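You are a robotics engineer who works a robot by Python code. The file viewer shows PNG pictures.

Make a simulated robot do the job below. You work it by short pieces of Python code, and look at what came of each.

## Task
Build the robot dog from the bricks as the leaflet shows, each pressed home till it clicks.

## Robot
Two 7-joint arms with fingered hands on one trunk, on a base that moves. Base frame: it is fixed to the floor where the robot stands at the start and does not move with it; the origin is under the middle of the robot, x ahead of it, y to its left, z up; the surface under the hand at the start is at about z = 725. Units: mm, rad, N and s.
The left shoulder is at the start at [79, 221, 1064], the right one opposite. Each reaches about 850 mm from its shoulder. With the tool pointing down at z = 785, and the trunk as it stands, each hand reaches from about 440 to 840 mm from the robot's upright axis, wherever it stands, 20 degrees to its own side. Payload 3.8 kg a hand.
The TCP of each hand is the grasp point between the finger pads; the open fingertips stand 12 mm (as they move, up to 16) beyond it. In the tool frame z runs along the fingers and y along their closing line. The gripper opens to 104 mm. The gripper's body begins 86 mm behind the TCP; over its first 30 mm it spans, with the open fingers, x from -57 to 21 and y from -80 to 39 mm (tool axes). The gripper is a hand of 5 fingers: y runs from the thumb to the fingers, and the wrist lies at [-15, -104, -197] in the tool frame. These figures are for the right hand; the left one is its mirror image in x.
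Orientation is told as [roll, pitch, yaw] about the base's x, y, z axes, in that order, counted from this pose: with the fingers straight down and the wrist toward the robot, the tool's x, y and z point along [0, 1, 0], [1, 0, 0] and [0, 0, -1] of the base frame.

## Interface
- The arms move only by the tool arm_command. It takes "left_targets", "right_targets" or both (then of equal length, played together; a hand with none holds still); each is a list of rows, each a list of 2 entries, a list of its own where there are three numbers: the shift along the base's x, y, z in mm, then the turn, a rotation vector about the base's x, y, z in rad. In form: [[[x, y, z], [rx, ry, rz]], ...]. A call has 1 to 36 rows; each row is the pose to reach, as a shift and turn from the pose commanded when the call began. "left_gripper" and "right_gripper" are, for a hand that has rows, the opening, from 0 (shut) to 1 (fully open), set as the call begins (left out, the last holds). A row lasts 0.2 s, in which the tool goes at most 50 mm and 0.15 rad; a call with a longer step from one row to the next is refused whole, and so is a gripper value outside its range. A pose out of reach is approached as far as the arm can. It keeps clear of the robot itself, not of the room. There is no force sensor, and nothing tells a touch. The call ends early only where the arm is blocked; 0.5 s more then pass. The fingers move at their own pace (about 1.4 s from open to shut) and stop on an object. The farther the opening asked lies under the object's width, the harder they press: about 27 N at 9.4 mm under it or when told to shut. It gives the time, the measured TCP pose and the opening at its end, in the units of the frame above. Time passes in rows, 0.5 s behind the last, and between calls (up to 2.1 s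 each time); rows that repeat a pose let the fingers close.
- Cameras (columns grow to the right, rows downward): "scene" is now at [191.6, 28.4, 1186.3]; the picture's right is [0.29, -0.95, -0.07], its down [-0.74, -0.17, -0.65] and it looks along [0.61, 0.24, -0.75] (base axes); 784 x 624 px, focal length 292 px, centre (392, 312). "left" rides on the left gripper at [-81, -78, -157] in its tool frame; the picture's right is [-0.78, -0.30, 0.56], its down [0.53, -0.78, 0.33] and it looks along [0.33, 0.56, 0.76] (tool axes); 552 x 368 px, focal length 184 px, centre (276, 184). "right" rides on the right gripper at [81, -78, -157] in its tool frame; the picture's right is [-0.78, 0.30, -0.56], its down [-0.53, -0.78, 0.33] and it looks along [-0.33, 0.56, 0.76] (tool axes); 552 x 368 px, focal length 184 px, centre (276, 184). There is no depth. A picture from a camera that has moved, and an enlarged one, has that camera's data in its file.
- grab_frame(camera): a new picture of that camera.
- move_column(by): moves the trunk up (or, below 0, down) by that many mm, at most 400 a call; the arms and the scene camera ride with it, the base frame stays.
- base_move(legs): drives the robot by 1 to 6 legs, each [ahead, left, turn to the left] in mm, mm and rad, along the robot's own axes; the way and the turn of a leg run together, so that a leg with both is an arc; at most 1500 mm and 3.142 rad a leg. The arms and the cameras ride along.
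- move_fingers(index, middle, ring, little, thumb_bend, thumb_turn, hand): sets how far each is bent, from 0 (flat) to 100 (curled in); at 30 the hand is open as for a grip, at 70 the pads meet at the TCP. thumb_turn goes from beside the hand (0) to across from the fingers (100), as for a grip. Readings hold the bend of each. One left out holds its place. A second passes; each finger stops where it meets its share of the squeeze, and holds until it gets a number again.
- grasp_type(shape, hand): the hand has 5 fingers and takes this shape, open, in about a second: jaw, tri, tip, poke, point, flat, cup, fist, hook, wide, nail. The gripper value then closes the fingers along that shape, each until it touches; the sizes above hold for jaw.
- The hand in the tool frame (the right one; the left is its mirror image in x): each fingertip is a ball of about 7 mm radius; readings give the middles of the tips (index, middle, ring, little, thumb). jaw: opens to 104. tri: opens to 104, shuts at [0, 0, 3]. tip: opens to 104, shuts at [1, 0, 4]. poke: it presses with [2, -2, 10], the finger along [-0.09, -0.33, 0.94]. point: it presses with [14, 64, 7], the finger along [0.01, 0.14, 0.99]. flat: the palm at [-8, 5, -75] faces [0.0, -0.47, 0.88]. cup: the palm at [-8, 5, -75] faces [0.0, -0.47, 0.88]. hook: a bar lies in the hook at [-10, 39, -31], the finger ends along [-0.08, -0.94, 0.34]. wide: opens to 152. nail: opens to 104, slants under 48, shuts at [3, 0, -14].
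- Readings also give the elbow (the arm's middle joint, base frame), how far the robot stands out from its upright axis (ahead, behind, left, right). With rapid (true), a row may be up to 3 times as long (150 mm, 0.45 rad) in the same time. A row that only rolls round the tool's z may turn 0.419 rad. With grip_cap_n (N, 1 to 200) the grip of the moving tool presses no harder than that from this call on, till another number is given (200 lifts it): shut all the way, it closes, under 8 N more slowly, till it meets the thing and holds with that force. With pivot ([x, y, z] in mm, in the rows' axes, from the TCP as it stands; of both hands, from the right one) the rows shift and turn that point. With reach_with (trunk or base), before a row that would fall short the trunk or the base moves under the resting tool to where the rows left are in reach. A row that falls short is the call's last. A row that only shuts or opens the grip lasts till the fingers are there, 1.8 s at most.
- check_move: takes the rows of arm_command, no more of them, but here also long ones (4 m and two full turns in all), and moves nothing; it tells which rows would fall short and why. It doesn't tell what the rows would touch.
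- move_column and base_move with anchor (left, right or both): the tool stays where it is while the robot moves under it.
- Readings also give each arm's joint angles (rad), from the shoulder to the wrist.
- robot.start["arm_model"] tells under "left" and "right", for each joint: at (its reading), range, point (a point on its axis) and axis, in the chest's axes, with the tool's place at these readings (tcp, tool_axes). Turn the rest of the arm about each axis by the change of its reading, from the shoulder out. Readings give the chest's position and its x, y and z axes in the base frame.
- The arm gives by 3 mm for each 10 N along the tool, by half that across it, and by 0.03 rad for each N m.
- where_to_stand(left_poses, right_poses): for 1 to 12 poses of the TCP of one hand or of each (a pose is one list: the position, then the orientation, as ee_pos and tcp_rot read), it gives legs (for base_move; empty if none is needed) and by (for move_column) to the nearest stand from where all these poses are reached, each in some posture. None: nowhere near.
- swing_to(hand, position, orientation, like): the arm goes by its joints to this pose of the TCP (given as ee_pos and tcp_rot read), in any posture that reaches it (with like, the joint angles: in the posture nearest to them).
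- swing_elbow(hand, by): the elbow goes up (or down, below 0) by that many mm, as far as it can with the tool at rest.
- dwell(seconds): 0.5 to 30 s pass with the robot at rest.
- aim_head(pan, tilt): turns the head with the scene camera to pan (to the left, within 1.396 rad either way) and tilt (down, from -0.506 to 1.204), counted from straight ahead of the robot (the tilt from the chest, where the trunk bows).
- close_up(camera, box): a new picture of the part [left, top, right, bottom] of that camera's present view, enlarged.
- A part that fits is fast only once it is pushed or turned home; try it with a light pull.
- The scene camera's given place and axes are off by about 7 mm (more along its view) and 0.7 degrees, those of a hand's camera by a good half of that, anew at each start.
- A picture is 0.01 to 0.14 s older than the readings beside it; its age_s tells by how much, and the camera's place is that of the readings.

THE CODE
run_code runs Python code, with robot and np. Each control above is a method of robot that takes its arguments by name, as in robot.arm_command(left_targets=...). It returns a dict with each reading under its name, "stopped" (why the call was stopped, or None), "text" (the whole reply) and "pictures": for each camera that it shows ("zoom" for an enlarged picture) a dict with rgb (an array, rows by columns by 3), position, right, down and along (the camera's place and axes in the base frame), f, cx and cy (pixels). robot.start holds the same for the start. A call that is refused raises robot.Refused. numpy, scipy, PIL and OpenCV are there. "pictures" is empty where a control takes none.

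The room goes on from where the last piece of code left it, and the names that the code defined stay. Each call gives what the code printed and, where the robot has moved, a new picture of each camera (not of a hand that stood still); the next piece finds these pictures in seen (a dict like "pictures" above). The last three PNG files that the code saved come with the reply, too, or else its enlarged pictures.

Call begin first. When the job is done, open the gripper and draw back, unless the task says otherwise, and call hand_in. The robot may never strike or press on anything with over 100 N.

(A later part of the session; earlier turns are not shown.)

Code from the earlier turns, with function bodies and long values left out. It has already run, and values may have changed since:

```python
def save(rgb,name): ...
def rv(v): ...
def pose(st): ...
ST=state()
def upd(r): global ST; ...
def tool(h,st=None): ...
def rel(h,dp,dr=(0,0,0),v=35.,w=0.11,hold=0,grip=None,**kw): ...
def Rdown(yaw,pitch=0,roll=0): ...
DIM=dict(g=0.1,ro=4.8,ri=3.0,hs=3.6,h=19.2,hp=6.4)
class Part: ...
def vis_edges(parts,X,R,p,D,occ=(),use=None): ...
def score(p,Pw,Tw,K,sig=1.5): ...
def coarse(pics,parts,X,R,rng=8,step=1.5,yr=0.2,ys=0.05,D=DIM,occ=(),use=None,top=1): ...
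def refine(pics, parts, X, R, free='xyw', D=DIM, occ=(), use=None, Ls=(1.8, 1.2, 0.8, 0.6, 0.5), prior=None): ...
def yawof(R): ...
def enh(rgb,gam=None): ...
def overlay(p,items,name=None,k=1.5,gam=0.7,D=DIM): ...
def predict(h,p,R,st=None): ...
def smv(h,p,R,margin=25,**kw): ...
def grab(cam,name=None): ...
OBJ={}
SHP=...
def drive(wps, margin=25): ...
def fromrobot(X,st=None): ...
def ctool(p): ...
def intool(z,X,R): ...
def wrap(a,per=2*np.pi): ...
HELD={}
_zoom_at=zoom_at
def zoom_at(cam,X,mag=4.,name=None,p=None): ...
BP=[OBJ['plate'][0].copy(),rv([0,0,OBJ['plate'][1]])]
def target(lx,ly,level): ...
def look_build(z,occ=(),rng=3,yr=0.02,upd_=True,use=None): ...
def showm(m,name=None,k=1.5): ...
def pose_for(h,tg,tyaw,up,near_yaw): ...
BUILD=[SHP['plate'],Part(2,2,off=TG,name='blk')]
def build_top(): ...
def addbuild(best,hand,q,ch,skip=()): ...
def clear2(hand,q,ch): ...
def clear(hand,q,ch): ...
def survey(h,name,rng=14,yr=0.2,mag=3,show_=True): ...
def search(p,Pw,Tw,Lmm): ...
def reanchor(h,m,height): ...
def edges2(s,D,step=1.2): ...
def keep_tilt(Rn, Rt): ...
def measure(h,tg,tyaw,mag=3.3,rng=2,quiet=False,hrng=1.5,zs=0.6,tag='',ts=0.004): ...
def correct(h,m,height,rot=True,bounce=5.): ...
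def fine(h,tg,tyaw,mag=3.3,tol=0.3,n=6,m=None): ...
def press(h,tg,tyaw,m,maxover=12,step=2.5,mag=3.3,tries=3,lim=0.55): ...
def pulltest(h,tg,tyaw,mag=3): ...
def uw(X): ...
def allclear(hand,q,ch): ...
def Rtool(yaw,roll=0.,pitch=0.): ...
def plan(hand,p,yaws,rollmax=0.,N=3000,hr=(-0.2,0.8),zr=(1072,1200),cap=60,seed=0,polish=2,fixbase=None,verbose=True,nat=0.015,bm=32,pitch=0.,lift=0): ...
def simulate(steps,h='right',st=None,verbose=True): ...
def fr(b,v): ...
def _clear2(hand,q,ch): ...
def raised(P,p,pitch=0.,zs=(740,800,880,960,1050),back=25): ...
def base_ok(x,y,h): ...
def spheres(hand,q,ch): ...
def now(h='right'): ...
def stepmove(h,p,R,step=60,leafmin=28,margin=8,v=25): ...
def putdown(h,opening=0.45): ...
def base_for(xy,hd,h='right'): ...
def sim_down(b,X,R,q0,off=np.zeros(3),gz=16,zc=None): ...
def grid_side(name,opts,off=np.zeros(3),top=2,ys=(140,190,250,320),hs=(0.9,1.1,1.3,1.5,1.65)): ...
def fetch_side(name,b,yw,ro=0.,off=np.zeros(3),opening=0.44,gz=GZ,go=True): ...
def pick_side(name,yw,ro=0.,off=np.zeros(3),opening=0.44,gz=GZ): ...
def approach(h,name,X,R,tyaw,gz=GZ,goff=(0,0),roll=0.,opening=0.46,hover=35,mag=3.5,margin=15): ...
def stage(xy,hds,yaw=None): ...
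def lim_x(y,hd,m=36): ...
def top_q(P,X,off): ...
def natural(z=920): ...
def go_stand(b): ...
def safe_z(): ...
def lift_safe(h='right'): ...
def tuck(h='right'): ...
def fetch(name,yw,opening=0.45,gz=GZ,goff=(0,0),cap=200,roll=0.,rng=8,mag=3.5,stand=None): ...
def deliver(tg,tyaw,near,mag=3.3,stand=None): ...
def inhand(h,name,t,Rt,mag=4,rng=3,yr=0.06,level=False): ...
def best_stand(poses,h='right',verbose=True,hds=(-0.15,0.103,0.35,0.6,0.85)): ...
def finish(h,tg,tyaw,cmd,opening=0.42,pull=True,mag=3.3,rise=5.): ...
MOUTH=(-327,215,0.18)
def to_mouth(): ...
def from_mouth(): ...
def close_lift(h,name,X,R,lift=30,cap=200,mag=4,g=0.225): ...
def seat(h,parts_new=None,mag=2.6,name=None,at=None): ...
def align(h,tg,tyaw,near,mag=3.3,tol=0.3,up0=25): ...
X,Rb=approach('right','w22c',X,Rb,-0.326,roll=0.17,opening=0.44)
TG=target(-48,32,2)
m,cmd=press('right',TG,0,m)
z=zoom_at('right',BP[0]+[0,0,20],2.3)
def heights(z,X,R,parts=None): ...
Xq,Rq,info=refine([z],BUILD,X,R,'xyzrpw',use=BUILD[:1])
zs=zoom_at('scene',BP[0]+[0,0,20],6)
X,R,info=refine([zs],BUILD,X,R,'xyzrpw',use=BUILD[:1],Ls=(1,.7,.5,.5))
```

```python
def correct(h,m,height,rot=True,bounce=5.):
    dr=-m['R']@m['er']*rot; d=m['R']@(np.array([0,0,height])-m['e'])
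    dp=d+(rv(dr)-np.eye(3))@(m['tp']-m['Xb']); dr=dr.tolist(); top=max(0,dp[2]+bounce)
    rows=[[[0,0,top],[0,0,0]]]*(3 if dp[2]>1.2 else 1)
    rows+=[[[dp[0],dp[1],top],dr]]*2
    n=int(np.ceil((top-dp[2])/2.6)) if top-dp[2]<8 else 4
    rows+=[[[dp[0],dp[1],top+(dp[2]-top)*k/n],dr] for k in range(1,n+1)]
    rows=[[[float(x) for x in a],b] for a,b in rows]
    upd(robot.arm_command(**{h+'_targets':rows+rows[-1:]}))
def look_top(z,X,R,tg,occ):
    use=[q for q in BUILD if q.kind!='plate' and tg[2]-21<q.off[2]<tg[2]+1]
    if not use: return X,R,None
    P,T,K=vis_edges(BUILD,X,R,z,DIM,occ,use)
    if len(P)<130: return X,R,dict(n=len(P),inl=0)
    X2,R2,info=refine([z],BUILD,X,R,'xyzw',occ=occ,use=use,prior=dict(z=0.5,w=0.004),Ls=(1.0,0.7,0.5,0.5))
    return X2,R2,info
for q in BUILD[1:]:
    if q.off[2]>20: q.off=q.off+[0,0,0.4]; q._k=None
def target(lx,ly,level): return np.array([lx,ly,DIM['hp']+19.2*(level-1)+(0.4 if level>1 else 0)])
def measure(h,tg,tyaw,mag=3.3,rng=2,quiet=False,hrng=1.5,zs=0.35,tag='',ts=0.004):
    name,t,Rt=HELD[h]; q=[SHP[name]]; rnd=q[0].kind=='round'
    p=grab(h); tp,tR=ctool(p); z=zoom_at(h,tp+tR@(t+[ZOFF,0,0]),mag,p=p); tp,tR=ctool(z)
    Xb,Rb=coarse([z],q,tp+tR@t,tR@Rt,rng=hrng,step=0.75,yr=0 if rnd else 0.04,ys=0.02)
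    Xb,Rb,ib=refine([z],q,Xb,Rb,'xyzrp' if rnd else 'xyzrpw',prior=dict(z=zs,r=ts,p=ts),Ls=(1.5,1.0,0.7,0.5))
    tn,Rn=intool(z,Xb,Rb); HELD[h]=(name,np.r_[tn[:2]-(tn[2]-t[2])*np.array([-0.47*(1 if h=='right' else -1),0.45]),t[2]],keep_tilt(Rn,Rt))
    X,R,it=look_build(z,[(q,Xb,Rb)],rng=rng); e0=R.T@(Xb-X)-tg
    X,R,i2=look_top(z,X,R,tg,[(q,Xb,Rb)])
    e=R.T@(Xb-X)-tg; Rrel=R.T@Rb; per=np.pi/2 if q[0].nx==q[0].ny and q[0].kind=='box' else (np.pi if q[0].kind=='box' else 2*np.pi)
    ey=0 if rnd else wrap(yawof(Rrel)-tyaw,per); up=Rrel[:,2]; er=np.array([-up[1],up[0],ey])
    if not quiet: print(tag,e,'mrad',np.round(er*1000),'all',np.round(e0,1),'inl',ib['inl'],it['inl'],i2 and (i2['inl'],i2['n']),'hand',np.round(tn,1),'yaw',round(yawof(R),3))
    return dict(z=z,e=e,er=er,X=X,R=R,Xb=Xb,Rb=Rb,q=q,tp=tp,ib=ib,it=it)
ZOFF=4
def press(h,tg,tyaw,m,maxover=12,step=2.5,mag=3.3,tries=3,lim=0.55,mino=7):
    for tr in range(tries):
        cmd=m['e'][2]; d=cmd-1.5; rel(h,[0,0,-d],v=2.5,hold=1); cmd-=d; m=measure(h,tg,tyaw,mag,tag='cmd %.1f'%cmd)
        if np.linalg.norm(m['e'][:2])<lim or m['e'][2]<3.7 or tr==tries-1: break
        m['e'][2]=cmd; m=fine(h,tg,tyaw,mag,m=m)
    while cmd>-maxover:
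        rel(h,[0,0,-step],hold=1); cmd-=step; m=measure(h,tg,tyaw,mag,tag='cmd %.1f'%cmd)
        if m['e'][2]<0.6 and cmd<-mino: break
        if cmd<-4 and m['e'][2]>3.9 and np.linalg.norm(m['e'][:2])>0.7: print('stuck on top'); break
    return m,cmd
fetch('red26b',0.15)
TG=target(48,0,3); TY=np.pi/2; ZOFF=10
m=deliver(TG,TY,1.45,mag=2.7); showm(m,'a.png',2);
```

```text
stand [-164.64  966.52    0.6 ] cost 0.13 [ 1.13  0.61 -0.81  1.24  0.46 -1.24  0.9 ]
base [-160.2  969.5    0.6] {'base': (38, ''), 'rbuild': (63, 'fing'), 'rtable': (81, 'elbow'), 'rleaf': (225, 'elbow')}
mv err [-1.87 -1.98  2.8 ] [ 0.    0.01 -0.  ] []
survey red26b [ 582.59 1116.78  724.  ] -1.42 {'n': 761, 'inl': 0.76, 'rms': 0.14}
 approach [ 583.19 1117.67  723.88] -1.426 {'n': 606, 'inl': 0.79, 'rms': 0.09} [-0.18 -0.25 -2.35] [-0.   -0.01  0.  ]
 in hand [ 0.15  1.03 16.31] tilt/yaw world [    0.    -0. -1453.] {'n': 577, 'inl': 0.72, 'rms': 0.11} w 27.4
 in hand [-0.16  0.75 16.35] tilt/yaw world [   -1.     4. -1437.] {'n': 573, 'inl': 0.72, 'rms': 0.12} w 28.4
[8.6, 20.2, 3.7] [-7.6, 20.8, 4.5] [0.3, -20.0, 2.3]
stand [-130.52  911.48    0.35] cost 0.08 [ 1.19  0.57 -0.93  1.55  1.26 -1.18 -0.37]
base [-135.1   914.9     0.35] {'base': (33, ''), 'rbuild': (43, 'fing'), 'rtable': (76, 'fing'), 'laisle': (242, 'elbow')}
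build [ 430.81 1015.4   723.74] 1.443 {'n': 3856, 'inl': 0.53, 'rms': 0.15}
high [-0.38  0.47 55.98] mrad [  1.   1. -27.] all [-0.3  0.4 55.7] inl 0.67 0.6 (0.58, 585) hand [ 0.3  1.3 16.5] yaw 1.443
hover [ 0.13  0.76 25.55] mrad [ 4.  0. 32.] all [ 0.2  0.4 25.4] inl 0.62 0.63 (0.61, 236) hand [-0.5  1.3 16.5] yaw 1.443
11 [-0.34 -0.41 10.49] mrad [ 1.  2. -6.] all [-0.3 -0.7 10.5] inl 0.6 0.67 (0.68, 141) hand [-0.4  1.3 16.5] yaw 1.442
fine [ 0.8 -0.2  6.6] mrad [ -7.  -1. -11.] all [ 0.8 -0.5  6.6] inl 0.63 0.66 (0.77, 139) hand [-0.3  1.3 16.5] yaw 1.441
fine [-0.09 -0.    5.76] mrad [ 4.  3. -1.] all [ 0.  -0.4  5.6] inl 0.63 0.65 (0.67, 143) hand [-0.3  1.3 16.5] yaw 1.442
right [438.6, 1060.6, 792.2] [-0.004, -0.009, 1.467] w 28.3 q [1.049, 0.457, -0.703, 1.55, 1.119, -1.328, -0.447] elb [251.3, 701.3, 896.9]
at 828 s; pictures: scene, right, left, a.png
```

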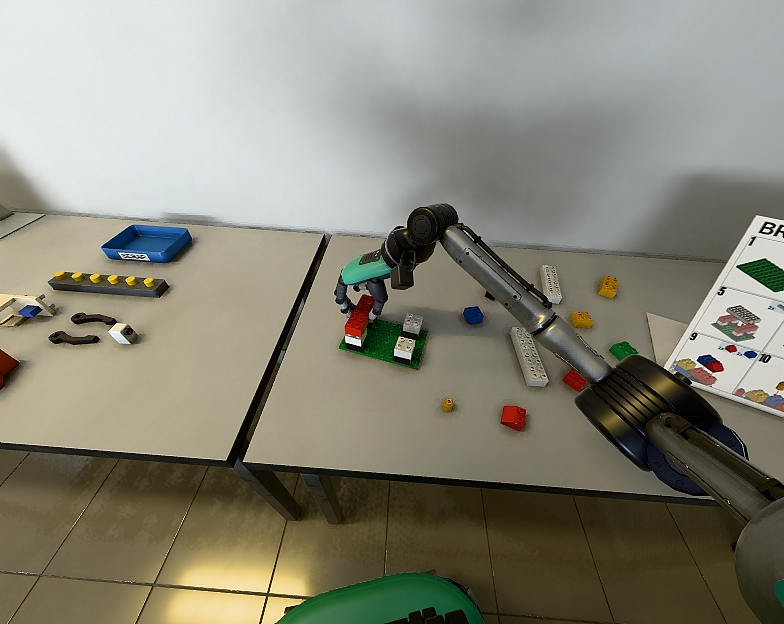

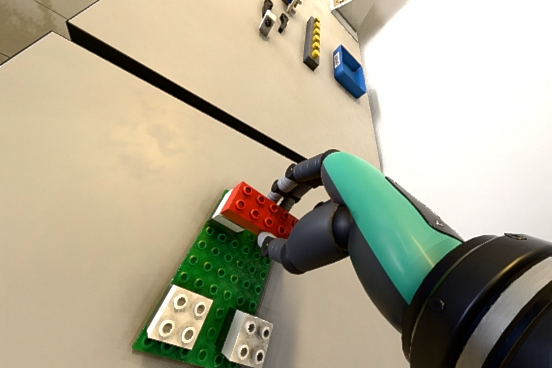

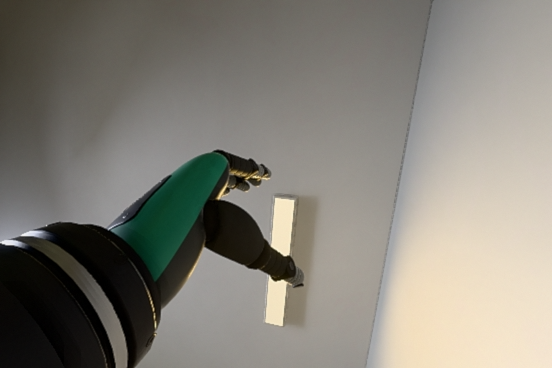

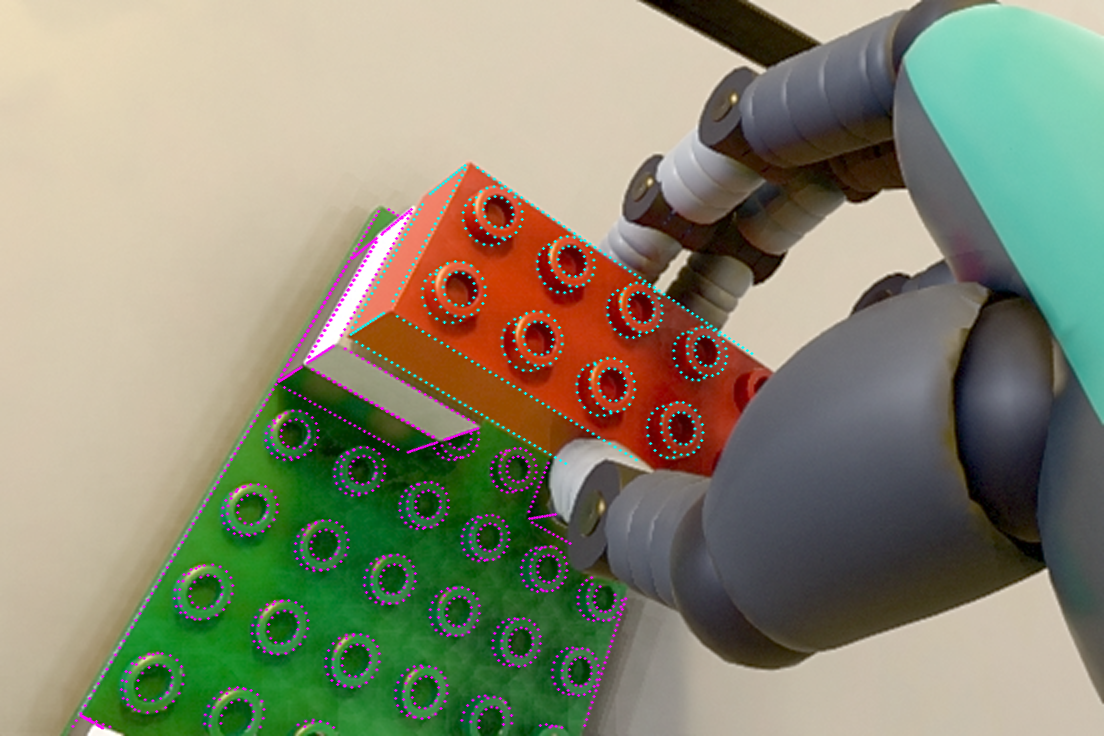

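```python
SOFF=[None]
def scene_reg(Xw,Rw,occ=(),at=None,first=False):
    zs=_zoom_at('scene',Xw+[0,0,30] if at is None else at,6)
    if SOFF[0] is None or first:
        X,R=coarse([zs],BUILD,Xw+[0,0,6],Rw,rng=14,step=1.5,yr=0.02,ys=0.02); Ls=(3,2,1.5,1,.7,.5)
    else:
        X,R=coarse([zs],BUILD,Xw+SOFF[0][0],SOFF[0][1]@Rw,rng=4,step=1,yr=0.01,ys=0.01); Ls=(1.5,1,.7,.5)
    o2=[(q,X+R@Rw.T@(Xb-Xw),R@Rw.T@Rb) for q,Xb,Rb in occ]
    X,R,info=refine([zs],BUILD,X,R,'xyzrpw',Ls=Ls,occ=o2,prior=dict(r=0.01,p=0.01,z=3))
    SOFF[0]=(X-Xw,R@Rw.T); T=Rw@R.T; z2=dict(zs); z2['position']=Xw+T@(zs['position']-X)
    for k in('right','down','along'): z2[k]=T@zs[k]
    return z2,info
def stereo(m,tg,tyaw,first=False,name=None,adopt=False):
    z2,info=scene_reg(m['X'],m['R'],[(m['q'],m['Xb'],m['Rb'])],at=m['Xb']-[0,0,15],first=first); rnd=m['q'][0].kind=='round'
    Xb,Rb,ib=refine([m['z'],z2],m['q'],m['Xb'],m['Rb'],'xyzrp' if rnd else 'xyzrpw',prior=dict(r=0.01,p=0.01),Ls=(1.5,1,.7,.5,.5))
    P,T,K=vis_edges(m['q'],Xb,Rb,z2,DIM); sc=score(z2,P@Rb.T+Xb,T@Rb.T,K,1.0)
    e=m['R'].T@(Xb-m['X'])-tg; Rrel=m['R'].T@Rb; up=Rrel[:,2]; er=np.array([-up[1],up[0],0 if rnd else wrap(yawof(Rrel)-tyaw,np.pi/2)])
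    print('   stereo',e,'mrad',np.round(er*1000),'build inl',info['inl'],'brick',ib['inl'],round(sc,2),'hand',intool(m['z'],Xb,Rb)[0])
    if name: overlay(z2,[(m['q'],Xb,Rb),(BUILD,m['X'],m['R'])],name,k=1.3,gam=0.7)
    if adopt: HELD['right']=(HELD['right'][0],*intool(m['z'],Xb,Rb)); m['e']=e; m['er']=er; m['Xb'],m['Rb']=Xb,Rb
    return e
stereo(m,TG,TY,first=True)
m,cmd=press('right',TG,TY,m,mag=2.7,maxover=11); stereo(m,TG,TY,name='a.png')
```

```text
stereo [-0.91  0.99  6.53] mrad [32. 15.  7.] build inl 0.74 brick 0.71 0.56 hand [ 0.69  0.47 15.73]
cmd 1.5 [ 0.7 -0.3  2.9] mrad [-1.  1.  2.] all [ 0.7 -0.3  2.9] inl 0.66 0.68 (0, 120) hand [-0.1  1.3 16.5] yaw 1.446
cmd -1.0 [ 0.77 -0.4   2.41] mrad [-1. -2.  1.] all [ 0.8 -0.4  2.4] inl 0.68 0.68 (0, 121) hand [-0.1  1.5 16.4] yaw 1.445
cmd -3.5 [ 1.02 -0.55  1.69] mrad [-3. -5. -2.] all [ 1.  -0.6  1.8] inl 0.68 0.66 (0.74, 126) hand [-0.2  1.5 16.3] yaw 1.447
cmd -6.0 [ 1.32 -0.6   1.36] mrad [-1. -7. -2.] all [ 1.3 -0.8  1.5] inl 0.67 0.67 (0.82, 131) hand [-0.8  1.7 16.3] yaw 1.447
cmd -8.5 [ 1.47 -0.91  0.69] mrad [ -4. -10.  -4.] all [ 1.5 -1.   0.8] inl 0.63 0.67 (0.8, 138) hand [-0.8  1.8 16.2] yaw 1.446
cmd -11.0 [ 2.9  -1.53 -1.77] mrad [ -4. -11.  -3.] all [ 2.9 -1.6 -1.6] inl 0.42 0.67 (0.74, 139) hand [-1.4  3.2 16.2] yaw 1.448
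   stereo [ 1.23 -0.5   0.51] mrad [ 3. -5. -5.] build inl 0.73 brick 0.4 0.38 hand [-0.34  1.6  13.9 ]
at 831 s; pictures: scene, right, a.png
```

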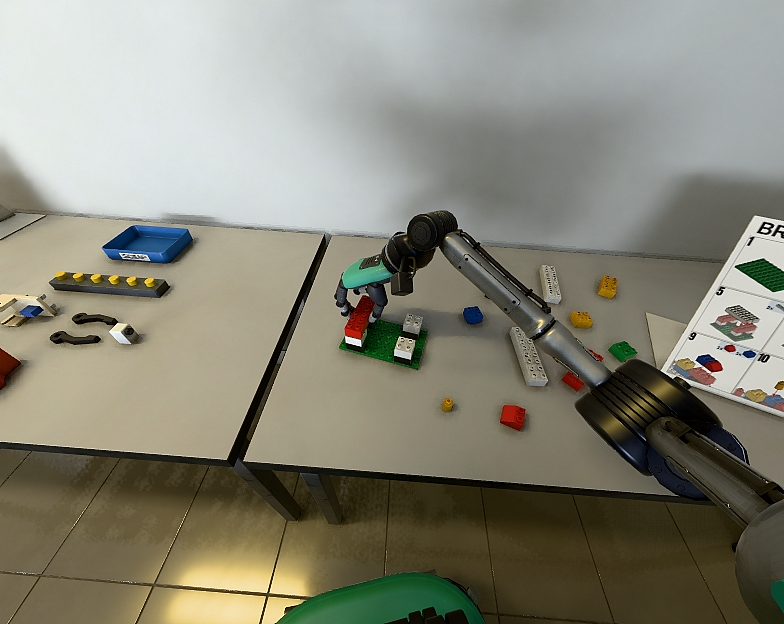

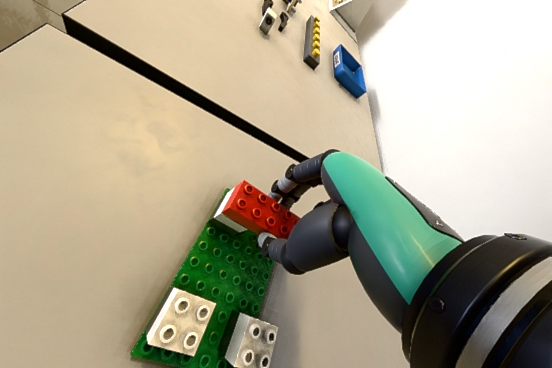

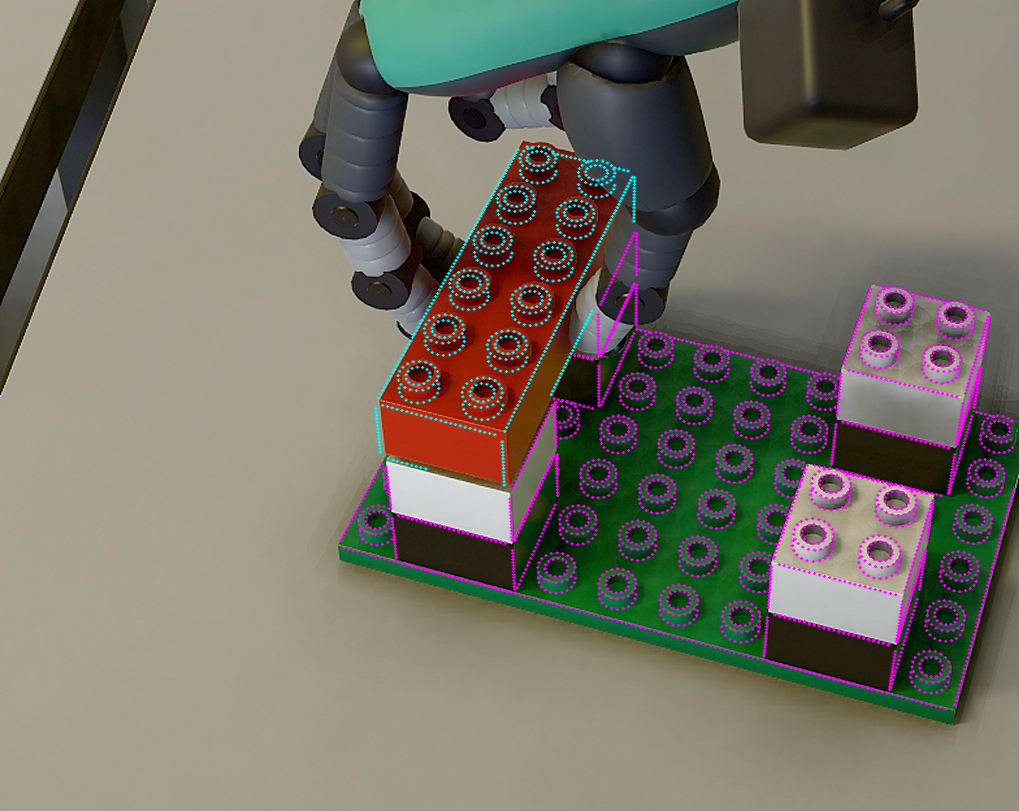

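```python
def release(h,tg,tyaw,up,opening=0.42):
    name=HELD[h][0]; q=SHP[name]
    rel(h,[0,0,up],v=3,hold=1); rel(h,[0,0,0],grip=opening); rel(h,[0,0,32],v=8); HELD.pop(h)
    BUILD.append(Part(q.nx,q.ny,q.kind,tg,tyaw,name))
def gap(q=None,name=None,pts=None,first=False,tag='gap'):
    q=q or BUILD[-1]; global BUILD
    full=BUILD; BUILD=[o for o in full if o is not q]; X,R=BP[0],rv([0,0,yawof(BP[1])]); qq=[Part(q.nx,q.ny,q.kind)]
    Xb,Rb=X+R@q.off,R@rv([0,0,q.yaw])
    try: z2,info=scene_reg(X,R,[(qq,Xb+[0,0,1.5],Rb)],at=Xb-[0,0,10],first=first)
    finally: BUILD=full
    best=None; L=8*q.nx
    for h0 in (0,1.6,3.2):
        for tl in ((0,) if q.nx<3 else (0,1.6/L,-1.6/L)):
            X1,R1,ib=refine([z2],qq,Xb+[0,0,h0],Rb@rv([0,tl,0]),'zrp',prior=dict(r=0.03,p=0.03),Ls=(1.2,.8,.5,.5))
            if best is None or ib['inl']>best[2]['inl']: best=(X1,R1,ib)
    X1,R1,ib=best; a,b_=8*q.nx-8,8*q.ny-8
    hh=[round(float((X1+R1@[u,v,0])[2]-Xb[2]),1) for u,v in ((a,0),(-a,0),(0,b_),(0,-b_))]
    print(tag,q.name,'ends +x -x +y -y',hh,'inl',ib['inl'],'build',info['inl'])
    if name: save(enh(z2['rgb'],0.7),name)
    return hh
release('right',TG,TY,8.5)
gap(name='b.png')
rel('right',[0,0,0],grip=0); print(ST['right_fingertips'])
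def over(l,yaw,up,toff=(0,2,0)):
    R=Rdown(yaw); Rb=rv([0,0,yawof(BP[1])]); return BP[0]+Rb@np.array(l,float)+[0,-1.6,1.5]+[0,0,11+up]-R@np.array(toff,float),R
def press_top(l,yaw,depths=(4,7,10),mag=3,chk=True,name=None):
    # l: place on the stud tops, plate frame
    p,R=over(l,yaw,12); cur=tool('right')[0]
    if np.linalg.norm((cur-p)[:2])>10: smv('right',[p[0],p[1],max(cur[2],p[2]+10)],R,margin=15)
    smv('right',p,R,v=10,margin=15)
    z=zoom_at('right',BP[0]+BP[1]@np.array([l[0],l[1],l[2]-25]),2.4); X,Rb,info=look_build(z,rng=3,yr=0.04,use=BUILD[:-1]); tp,tR=ctool(z)
    d=X+Rb@np.array(l,float)+[0,0,11]-R@[0,2,0]-tp; print('press at',l,'to go',d,info)
    rel('right',d+[0,0,4],v=4,hold=1); cmd=-4; z0=tool('right')[0][2]-4
    for dd in depths:
        rel('right',[0,0,-(dd-cmd)],v=2,hold=2); cmd=dd; ft=np.array(ST['right_fingertips'])
        print(' over',dd,'sunk %.1f'%(z0-tool('right')[0][2]),'tips',ft[0],ft[1],ft[4],end=' ')
        if chk: hh=gap(name=name)
    rel('right',[0,0,cmd+14],v=5)
press_top([48,32,TG[2]+19.2+4.4+3],1.45,depths=(4,8,12),name='a.png')
```

```text
Traceback (most recent call last):
  File "code100", line 7
SyntaxError: name 'BUILD' is used prior to global declaration
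at 831 s; pictures: none, as the robot has not moved
```

```python
def release(h,tg,tyaw,up,opening=0.42):
    name=HELD[h][0]; q=SHP[name]
    rel(h,[0,0,up],v=3,hold=1); rel(h,[0,0,0],grip=opening); rel(h,[0,0,32],v=8); HELD.pop(h)
    BUILD.append(Part(q.nx,q.ny,q.kind,tg,tyaw,name))
def gap(q=None,name=None,first=False,tag='gap'):
    global BUILD
    q=q or BUILD[-1]
    full=BUILD; BUILD=[o for o in full if o is not q]; X,R=BP[0],rv([0,0,yawof(BP[1])]); qq=[Part(q.nx,q.ny,q.kind)]
    Xb,Rb=X+R@q.off,R@rv([0,0,q.yaw])
    try: z2,info=scene_reg(X,R,[(qq,Xb+[0,0,1.5],Rb)],at=Xb-[0,0,10],first=first)
    finally: BUILD=full
    best=None; L=8*q.nx
    for h0 in (0,1.6,3.2):
        for tl in ((0,) if q.nx<3 else (0,1.6/L,-1.6/L)):
            X1,R1,ib=refine([z2],qq,Xb+[0,0,h0],Rb@rv([0,tl,0]),'zrp',prior=dict(r=0.03,p=0.03),Ls=(1.2,.8,.5,.5))
            if best is None or ib['inl']>best[2]['inl']: best=(X1,R1,ib)
    X1,R1,ib=best; a,b_=8*q.nx-8,8*q.ny-8
    hh=[round(float((X1+R1@[u,v,0])[2]-Xb[2]),1) for u,v in ((a,0),(-a,0),(0,b_),(0,-b_))]
    print(tag,q.name,'ends +x -x +y -y',hh,'inl',ib['inl'],'build',info['inl'])
    if name: save(enh(z2['rgb'],0.7),name)
    return hh
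release('right',TG,TY,8.5)
gap()
rel('right',[0,0,0],grip=0); print(ST['right_fingertips'])
def over(l,yaw,up,toff=(0,2,0)):
    R=Rdown(yaw); Rb=rv([0,0,yawof(BP[1])]); return BP[0]+Rb@np.array(l,float)+[0,-1.6,1.5]+[0,0,11+up]-R@np.array(toff,float),R
def press_top(l,yaw,depths=(4,7,10),mag=3,chk=True,name=None):
    # l: place on the stud tops, plate frame
    p,R=over(l,yaw,12); cur=tool('right')[0]
    if np.linalg.norm((cur-p)[:2])>10: smv('right',[p[0],p[1],max(cur[2],p[2]+10)],R,margin=15)
    smv('right',p,R,v=10,margin=15)
    z=zoom_at('right',BP[0]+BP[1]@np.array([l[0],l[1],l[2]-25]),2.4); X,Rb,info=look_build(z,rng=3,yr=0.04,use=BUILD[:-1]); tp,tR=ctool(z)
    d=X+Rb@np.array(l,float)+[0,0,11]-R@[0,2,0]-tp; print('press at',l,'to go',d,info)
    rel('right',d+[0,0,4],v=4,hold=1); cmd=-4; z0=tool('right')[0][2]-4
    for dd in depths:
        rel('right',[0,0,-(dd-cmd)],v=2,hold=2); cmd=dd; ft=np.array(ST['right_fingertips'])
        print(' over',dd,'sunk %.1f'%(z0-tool('right')[0][2]),'tips',ft[0],ft[1],ft[4],end=' ')
        if chk: hh=gap(name=name)
    rel('right',[0,0,cmd+14],v=5)
press_top([48,32,TG[2]+19.2+4.4+3],1.45,depths=(4,8,12),name='a.png')
```

```text
gap red26b ends +x -x +y -y [3.0, 2.9, 2.9, 3.0] inl 0.78 build 0.77
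[[8.7, 2.1, 3.6], [-8.4, 1.8, 3.3], [-25.0, -6.4, -56.6], [-35.4, -7.8, -62.3], [-0.1, -5.5, 3.2]]
press at [48, 32, np.float64(71.8)] to go [  1.88   1.27 -13.35] {'n': 1782, 'inl': 0.64, 'rms': 0.14}
 over 4 sunk 0.4 tips [8.5 2.5 4.3] [-8.5 -0.6  1.3] [1.6 0.5 1.1] gap red26b ends +x -x +y -y [2.7, 2.9, 2.8, 2.8] inl 0.41 build 0.76
 over 8 sunk 2.0 tips [10.2  3.7  3.3] [-9. -1.  2.] [1.6 0.5 1.1] gap red26b ends +x -x +y -y [0.3, 3.6, 1.9, 2.0] inl 0.4 build 0.77
 over 12 sunk 3.5 tips [10.1  4.6  3.5] [-9. -1.  2.] [1.6 0.5 1.1] gap red26b ends +x -x +y -y [0.3, 3.6, 1.9, 2.0] inl 0.39 build 0.77
at 846 s; pictures: scene, right, a.png
```

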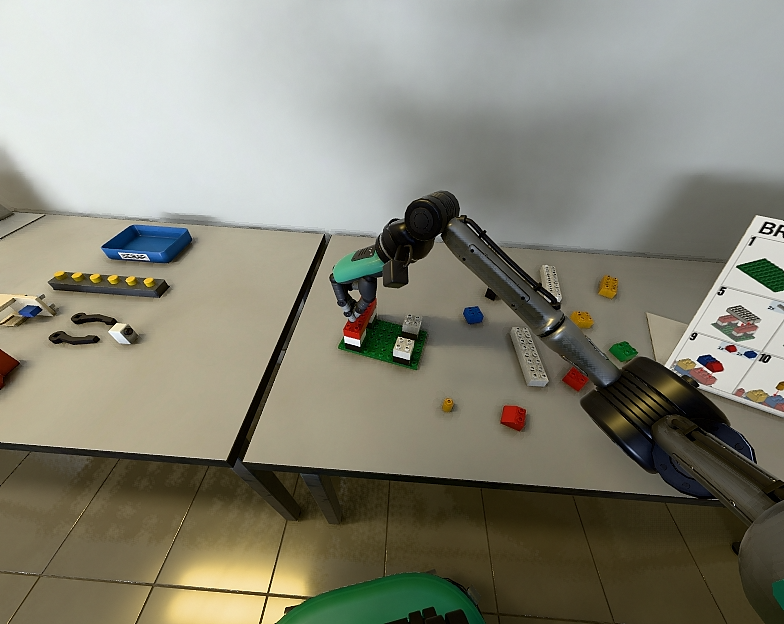

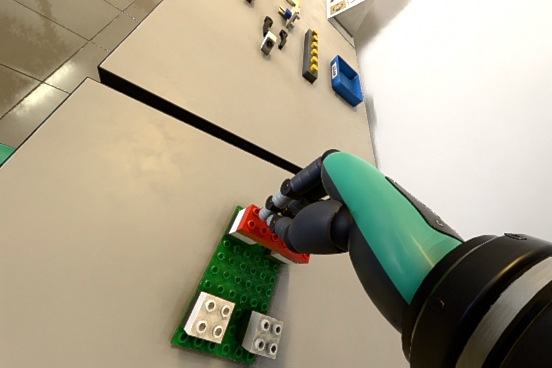

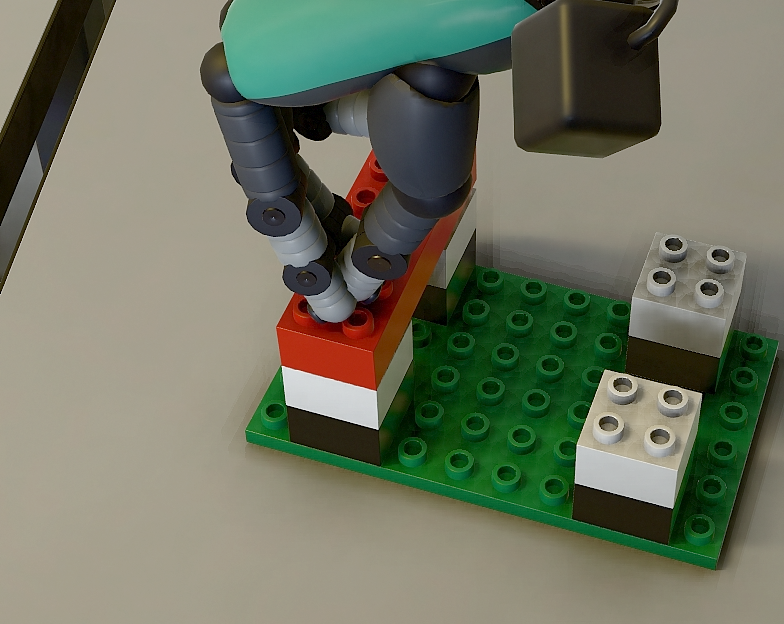

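```python
press_top([48,-32,TG[2]+19.2+4.4+3],1.45,depths=(6,9,13))
rel('right',[0,0,30]); gap(name='a.png')
```

```text
press at [48, -32, np.float64(71.8)] to go [ -1.16   3.74 -13.1 ] {'n': 2055, 'inl': 0.6, 'rms': 0.14}
 over 6 sunk 1.5 tips [ 8.2 -2.1  2. ] [-11.1  -8.6  -4. ] [ 0.2  9.3 -2.6] gap red26b ends +x -x +y -y [0.4, 3.5, 1.9, 2.0] inl 0.72 build 0.76
 over 9 sunk 4.0 tips [ 8.2 -2.1  2. ] [-11.1  -8.6  -4. ] [ 0.2  9.3 -2.6] gap red26b ends +x -x +y -y [0.4, 3.1, 1.7, 1.9] inl 0.72 build 0.76
 over 13 sunk 4.8 tips [ 8.2 -2.1  2. ] [-11.1  -8.6  -4. ] [ 0.2  9.3 -2.6] gap red26b ends +x -x +y -y [0.5, 2.7, 1.4, 1.7] inl 0.72 build 0.77
gap red26b ends +x -x +y -y [0.5, 2.8, 1.5, 1.8] inl 0.83 build 0.76
at 855 s; pictures: scene, right, a.png
```

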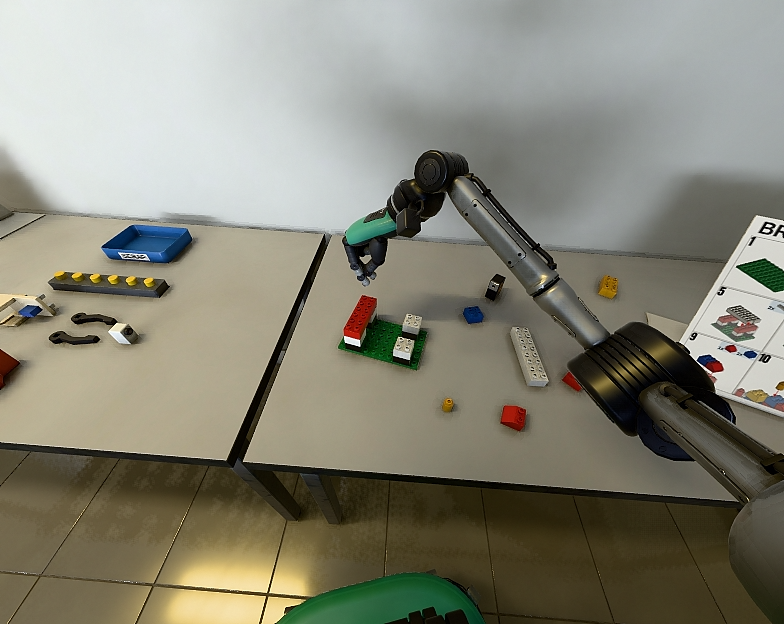

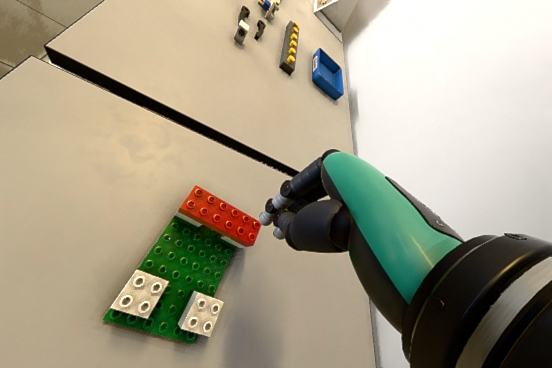

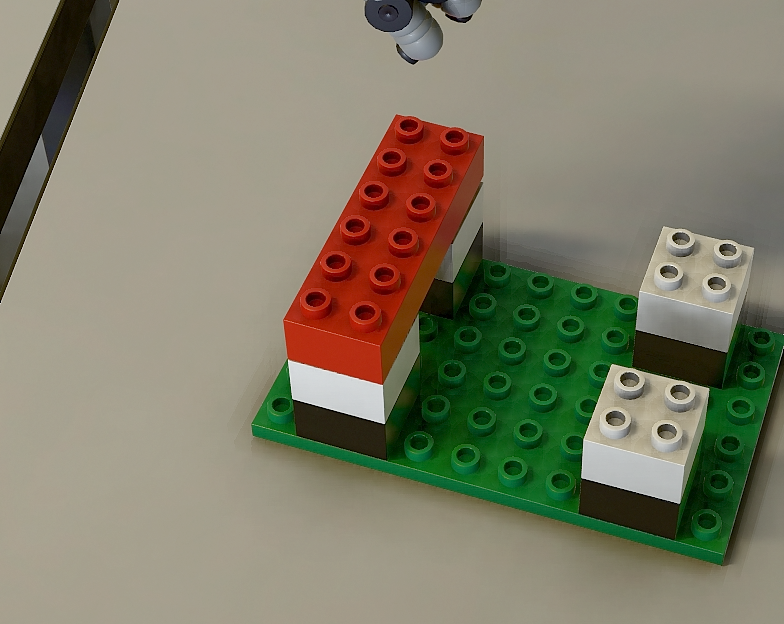

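```python
rel('right',[0,0,0],grip=0.3); rel('right',[0,0,0],grip=0.07); print(ST['right_fingertips'])
def press_top(l,yaw,depths=(4,7,10),mag=3,chk=True,name=None,stop=None,q=None):
    # l: place on the stud tops, plate frame
    p,R=over(l,yaw,12,(0,0,0)); cur=tool('right')[0]
    if np.linalg.norm((cur-p)[:2])>10: smv('right',[p[0],p[1],max(cur[2],p[2]+10)],R,margin=15)
    smv('right',p,R,v=10,margin=15)
    z=zoom_at('right',BP[0]+BP[1]@np.array([l[0],l[1],l[2]-25]),2.4); X,Rb,info=look_build(z,rng=3,yr=0.04,use=BUILD[:-1]); tp,tR=ctool(z)
    d=X+Rb@np.array(l,float)+[0,0,10]-tp; print('press at',np.round(l,1),'to go',d,info)
    rel('right',d+[0,0,4],v=4,hold=1); cmd=-4; z0=tool('right')[0][2]-4
    for dd in depths:
        rel('right',[0,0,-(dd-cmd)],v=2,hold=2); cmd=dd; ft=np.array(ST['right_fingertips']); sunk=z0-tool('right')[0][2]
        print(' over',dd,'sunk %.1f'%sunk,'~%.0f N'%((dd-sunk)*3.3),'tips',ft[0],ft[1],ft[4],end=' ')
        if chk:
            hh=gap(q,name=name)
            if stop is not None and max(hh[i] for i in stop)<0.8: break
        if (dd-sunk)*3.3>58: break
    rel('right',[0,0,cmd+14],v=5)
press_top([48,-32,TG[2]+19.2+4.4+2.5],1.45,depths=(7,11,14,17,20),stop=[1])
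rel('right',[0,0,30]); gap(name='a.png')
```

```text
[[8.1, 9.2, 2.6], [-9.0, 8.8, 3.0], [-24.8, -7.2, -56.3], [-36.6, -7.8, -62.5], [-0.5, -5.8, 1.0]]
press at [ 48.  -32.   71.3] to go [  1.18   1.76 -12.16] {'n': 2045, 'inl': 0.59, 'rms': 0.14}
 over 7 sunk 0.2 ~22 N tips [8.6 9.5 4.6] [-7.9 10.7  4. ] [  0.5 -12.1   2.9] gap red26b ends +x -x +y -y [0.5, 2.1, 1.4, 1.2] inl 0.71 build 0.76
 over 11 sunk 0.8 ~34 N tips [ 8.6 10.4  3.2] [-9.2  9.8  2.8] [  0.5 -12.1   2.9] gap red26b ends +x -x +y -y [0.7, 0.5, 0.9, 0.2] inl 0.69 build 0.76
gap red26b ends +x -x +y -y [0.6, 0.6, 1.0, 0.3] inl 0.78 build 0.76
at 866 s; pictures: scene, right, a.png
```

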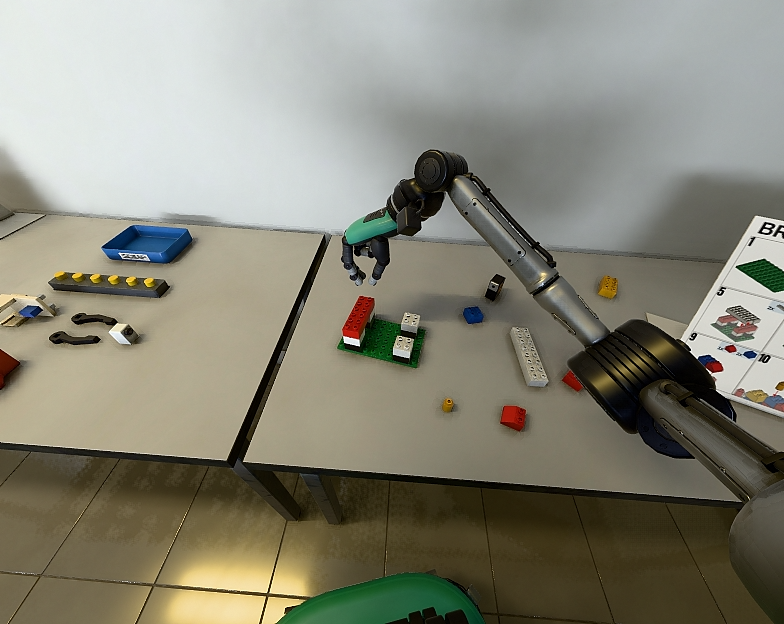

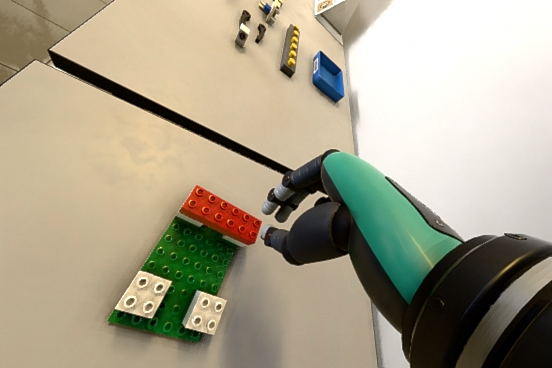

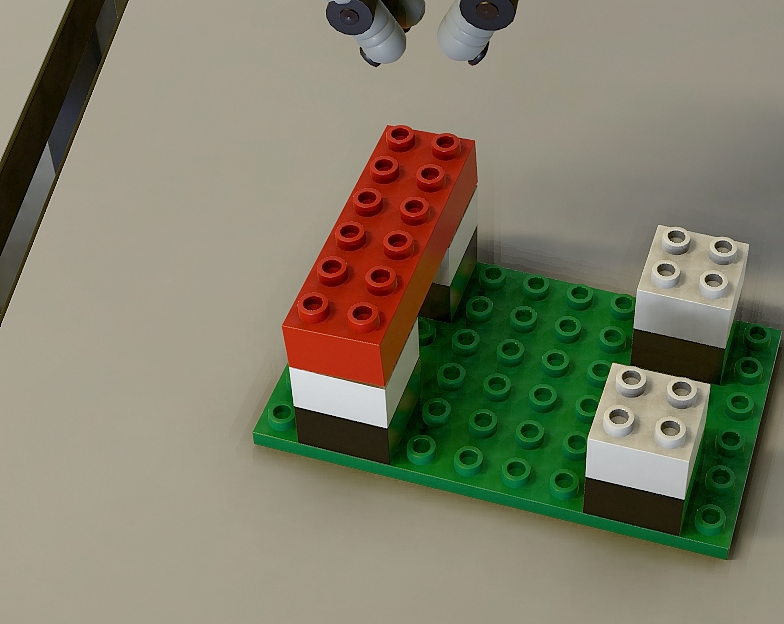

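```python
press_top([45,-32,TG[2]+19.2+4.4],1.45,depths=(9,14))
press_top([45,32,TG[2]+19.2+4.4],1.45,depths=(9,14))
rel('right',[0,0,40]); gap(name='a.png')
```

```text
press at [ 45.  -32.   68.8] to go [  0.66   4.43 -13.25] {'n': 2318, 'inl': 0.57, 'rms': 0.15}
 over 9 sunk -3.4 ~41 N tips [8.1 9.3 2.8] [-8.1 10.   3.1] [  0.5 -12.1   2.9] gap red26b ends +x -x +y -y [0.6, 0.5, 0.9, 0.2] inl 0.66 build 0.76
 over 14 sunk -3.6 ~58 N tips [8.2 9.1 3.6] [-9.8  9.1  3.3] [  0.5 -12.1   2.9] gap red26b ends +x -x +y -y [0.7, 0.5, 1.0, 0.2] inl 0.67 build 0.76
mv err [ 2.57  2.14 -0.01] [-0.  0. -0.] []
press at [45.  32.  68.8] to go [  0.05   0.05 -12.43] {'n': 1739, 'inl': 0.63, 'rms': 0.14}
 over 9 sunk 0.4 ~28 N tips [8.2 9.6 3.4] [-9.4 11.   2.6] [  0.5 -12.1   2.9] gap red26b ends +x -x +y -y [0.5, 0.6, 0.8, 0.2] inl 0.39 build 0.76
 over 14 sunk 0.7 ~44 N tips [7.9 9.9 4.4] [-7.4 11.7  4.1] [  0.5 -12.1   2.9] gap red26b ends +x -x +y -y [0.4, 0.6, 0.8, 0.1] inl 0.41 build 0.76
gap red26b ends +x -x +y -y [0.5, 0.5, 0.8, 0.2] inl 0.69 build 0.77
at 883 s; pictures: scene, right, a.png
```

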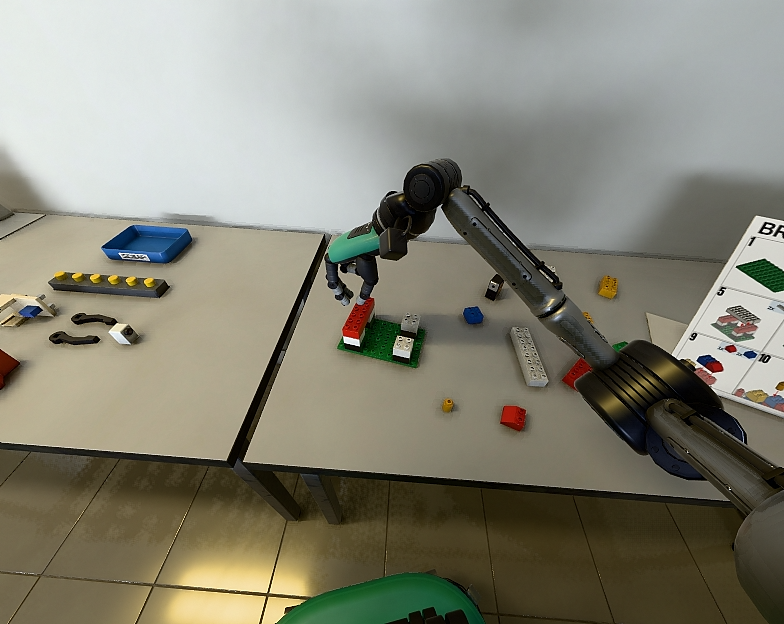

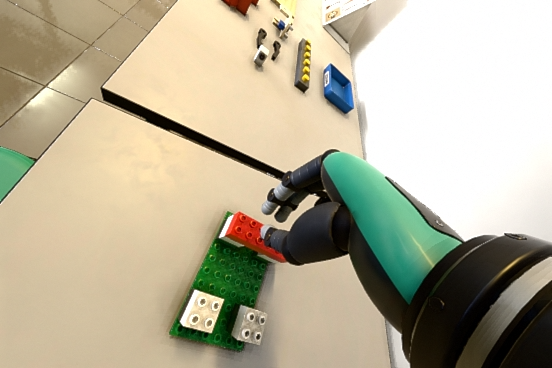

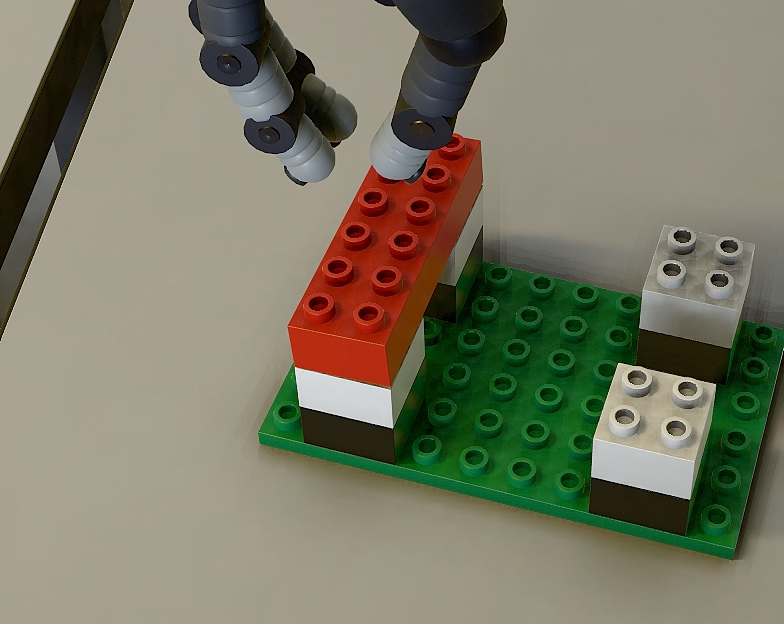

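```python
press_top([31,32,TG[2]+19.2+4.4],1.45,depths=(7,11))
press_top([31,-32,TG[2]+19.2+4.4],1.45,depths=(7,11))
rel('right',[0,0,50]); gap(name='a.png')
```

```text
press at [31.  32.  68.8] to go [ -0.08   1.95 -13.06] {'n': 1777, 'inl': 0.61, 'rms': 0.14}
 over 7 sunk -0.4 ~24 N tips [8.2 9.  2.9] [-8.5  9.6  2.7] [  0.5 -12.1   2.9] gap red26b ends +x -x +y -y [0.3, 0.2, 0.2, 0.2] inl 0.5 build 0.72
 over 11 sunk -0.3 ~37 N tips [8.2 8.7 3.2] [-8.5  9.6  2.7] [  0.5 -12.1   2.9] gap red26b ends +x -x +y -y [0.3, 0.1, 0.2, 0.2] inl 0.51 build 0.73
press at [ 31.  -32.   68.8] to go [ -1.6    1.21 -14.14] {'n': 2291, 'inl': 0.58, 'rms': 0.15}
 over 7 sunk -1.1 ~27 N tips [8.1 9.8 4.5] [-8.8 10.8  4.1] [  0.5 -12.1   2.9] gap red26b ends +x -x +y -y [0.0, -0.1, -0.2, 0.1] inl 0.72 build 0.76
 over 11 sunk -0.7 ~39 N tips [8.6 8.8 3.5] [-8.8 10.8  4.1] [  0.5 -12.1   2.9] gap red26b ends +x -x +y -y [0.1, -0.2, -0.2, 0.0] inl 0.73 build 0.77
gap red26b ends +x -x +y -y [0.1, -0.1, -0.1, 0.1] inl 0.84 build 0.76
at 900 s; pictures: scene, right, a.png
```

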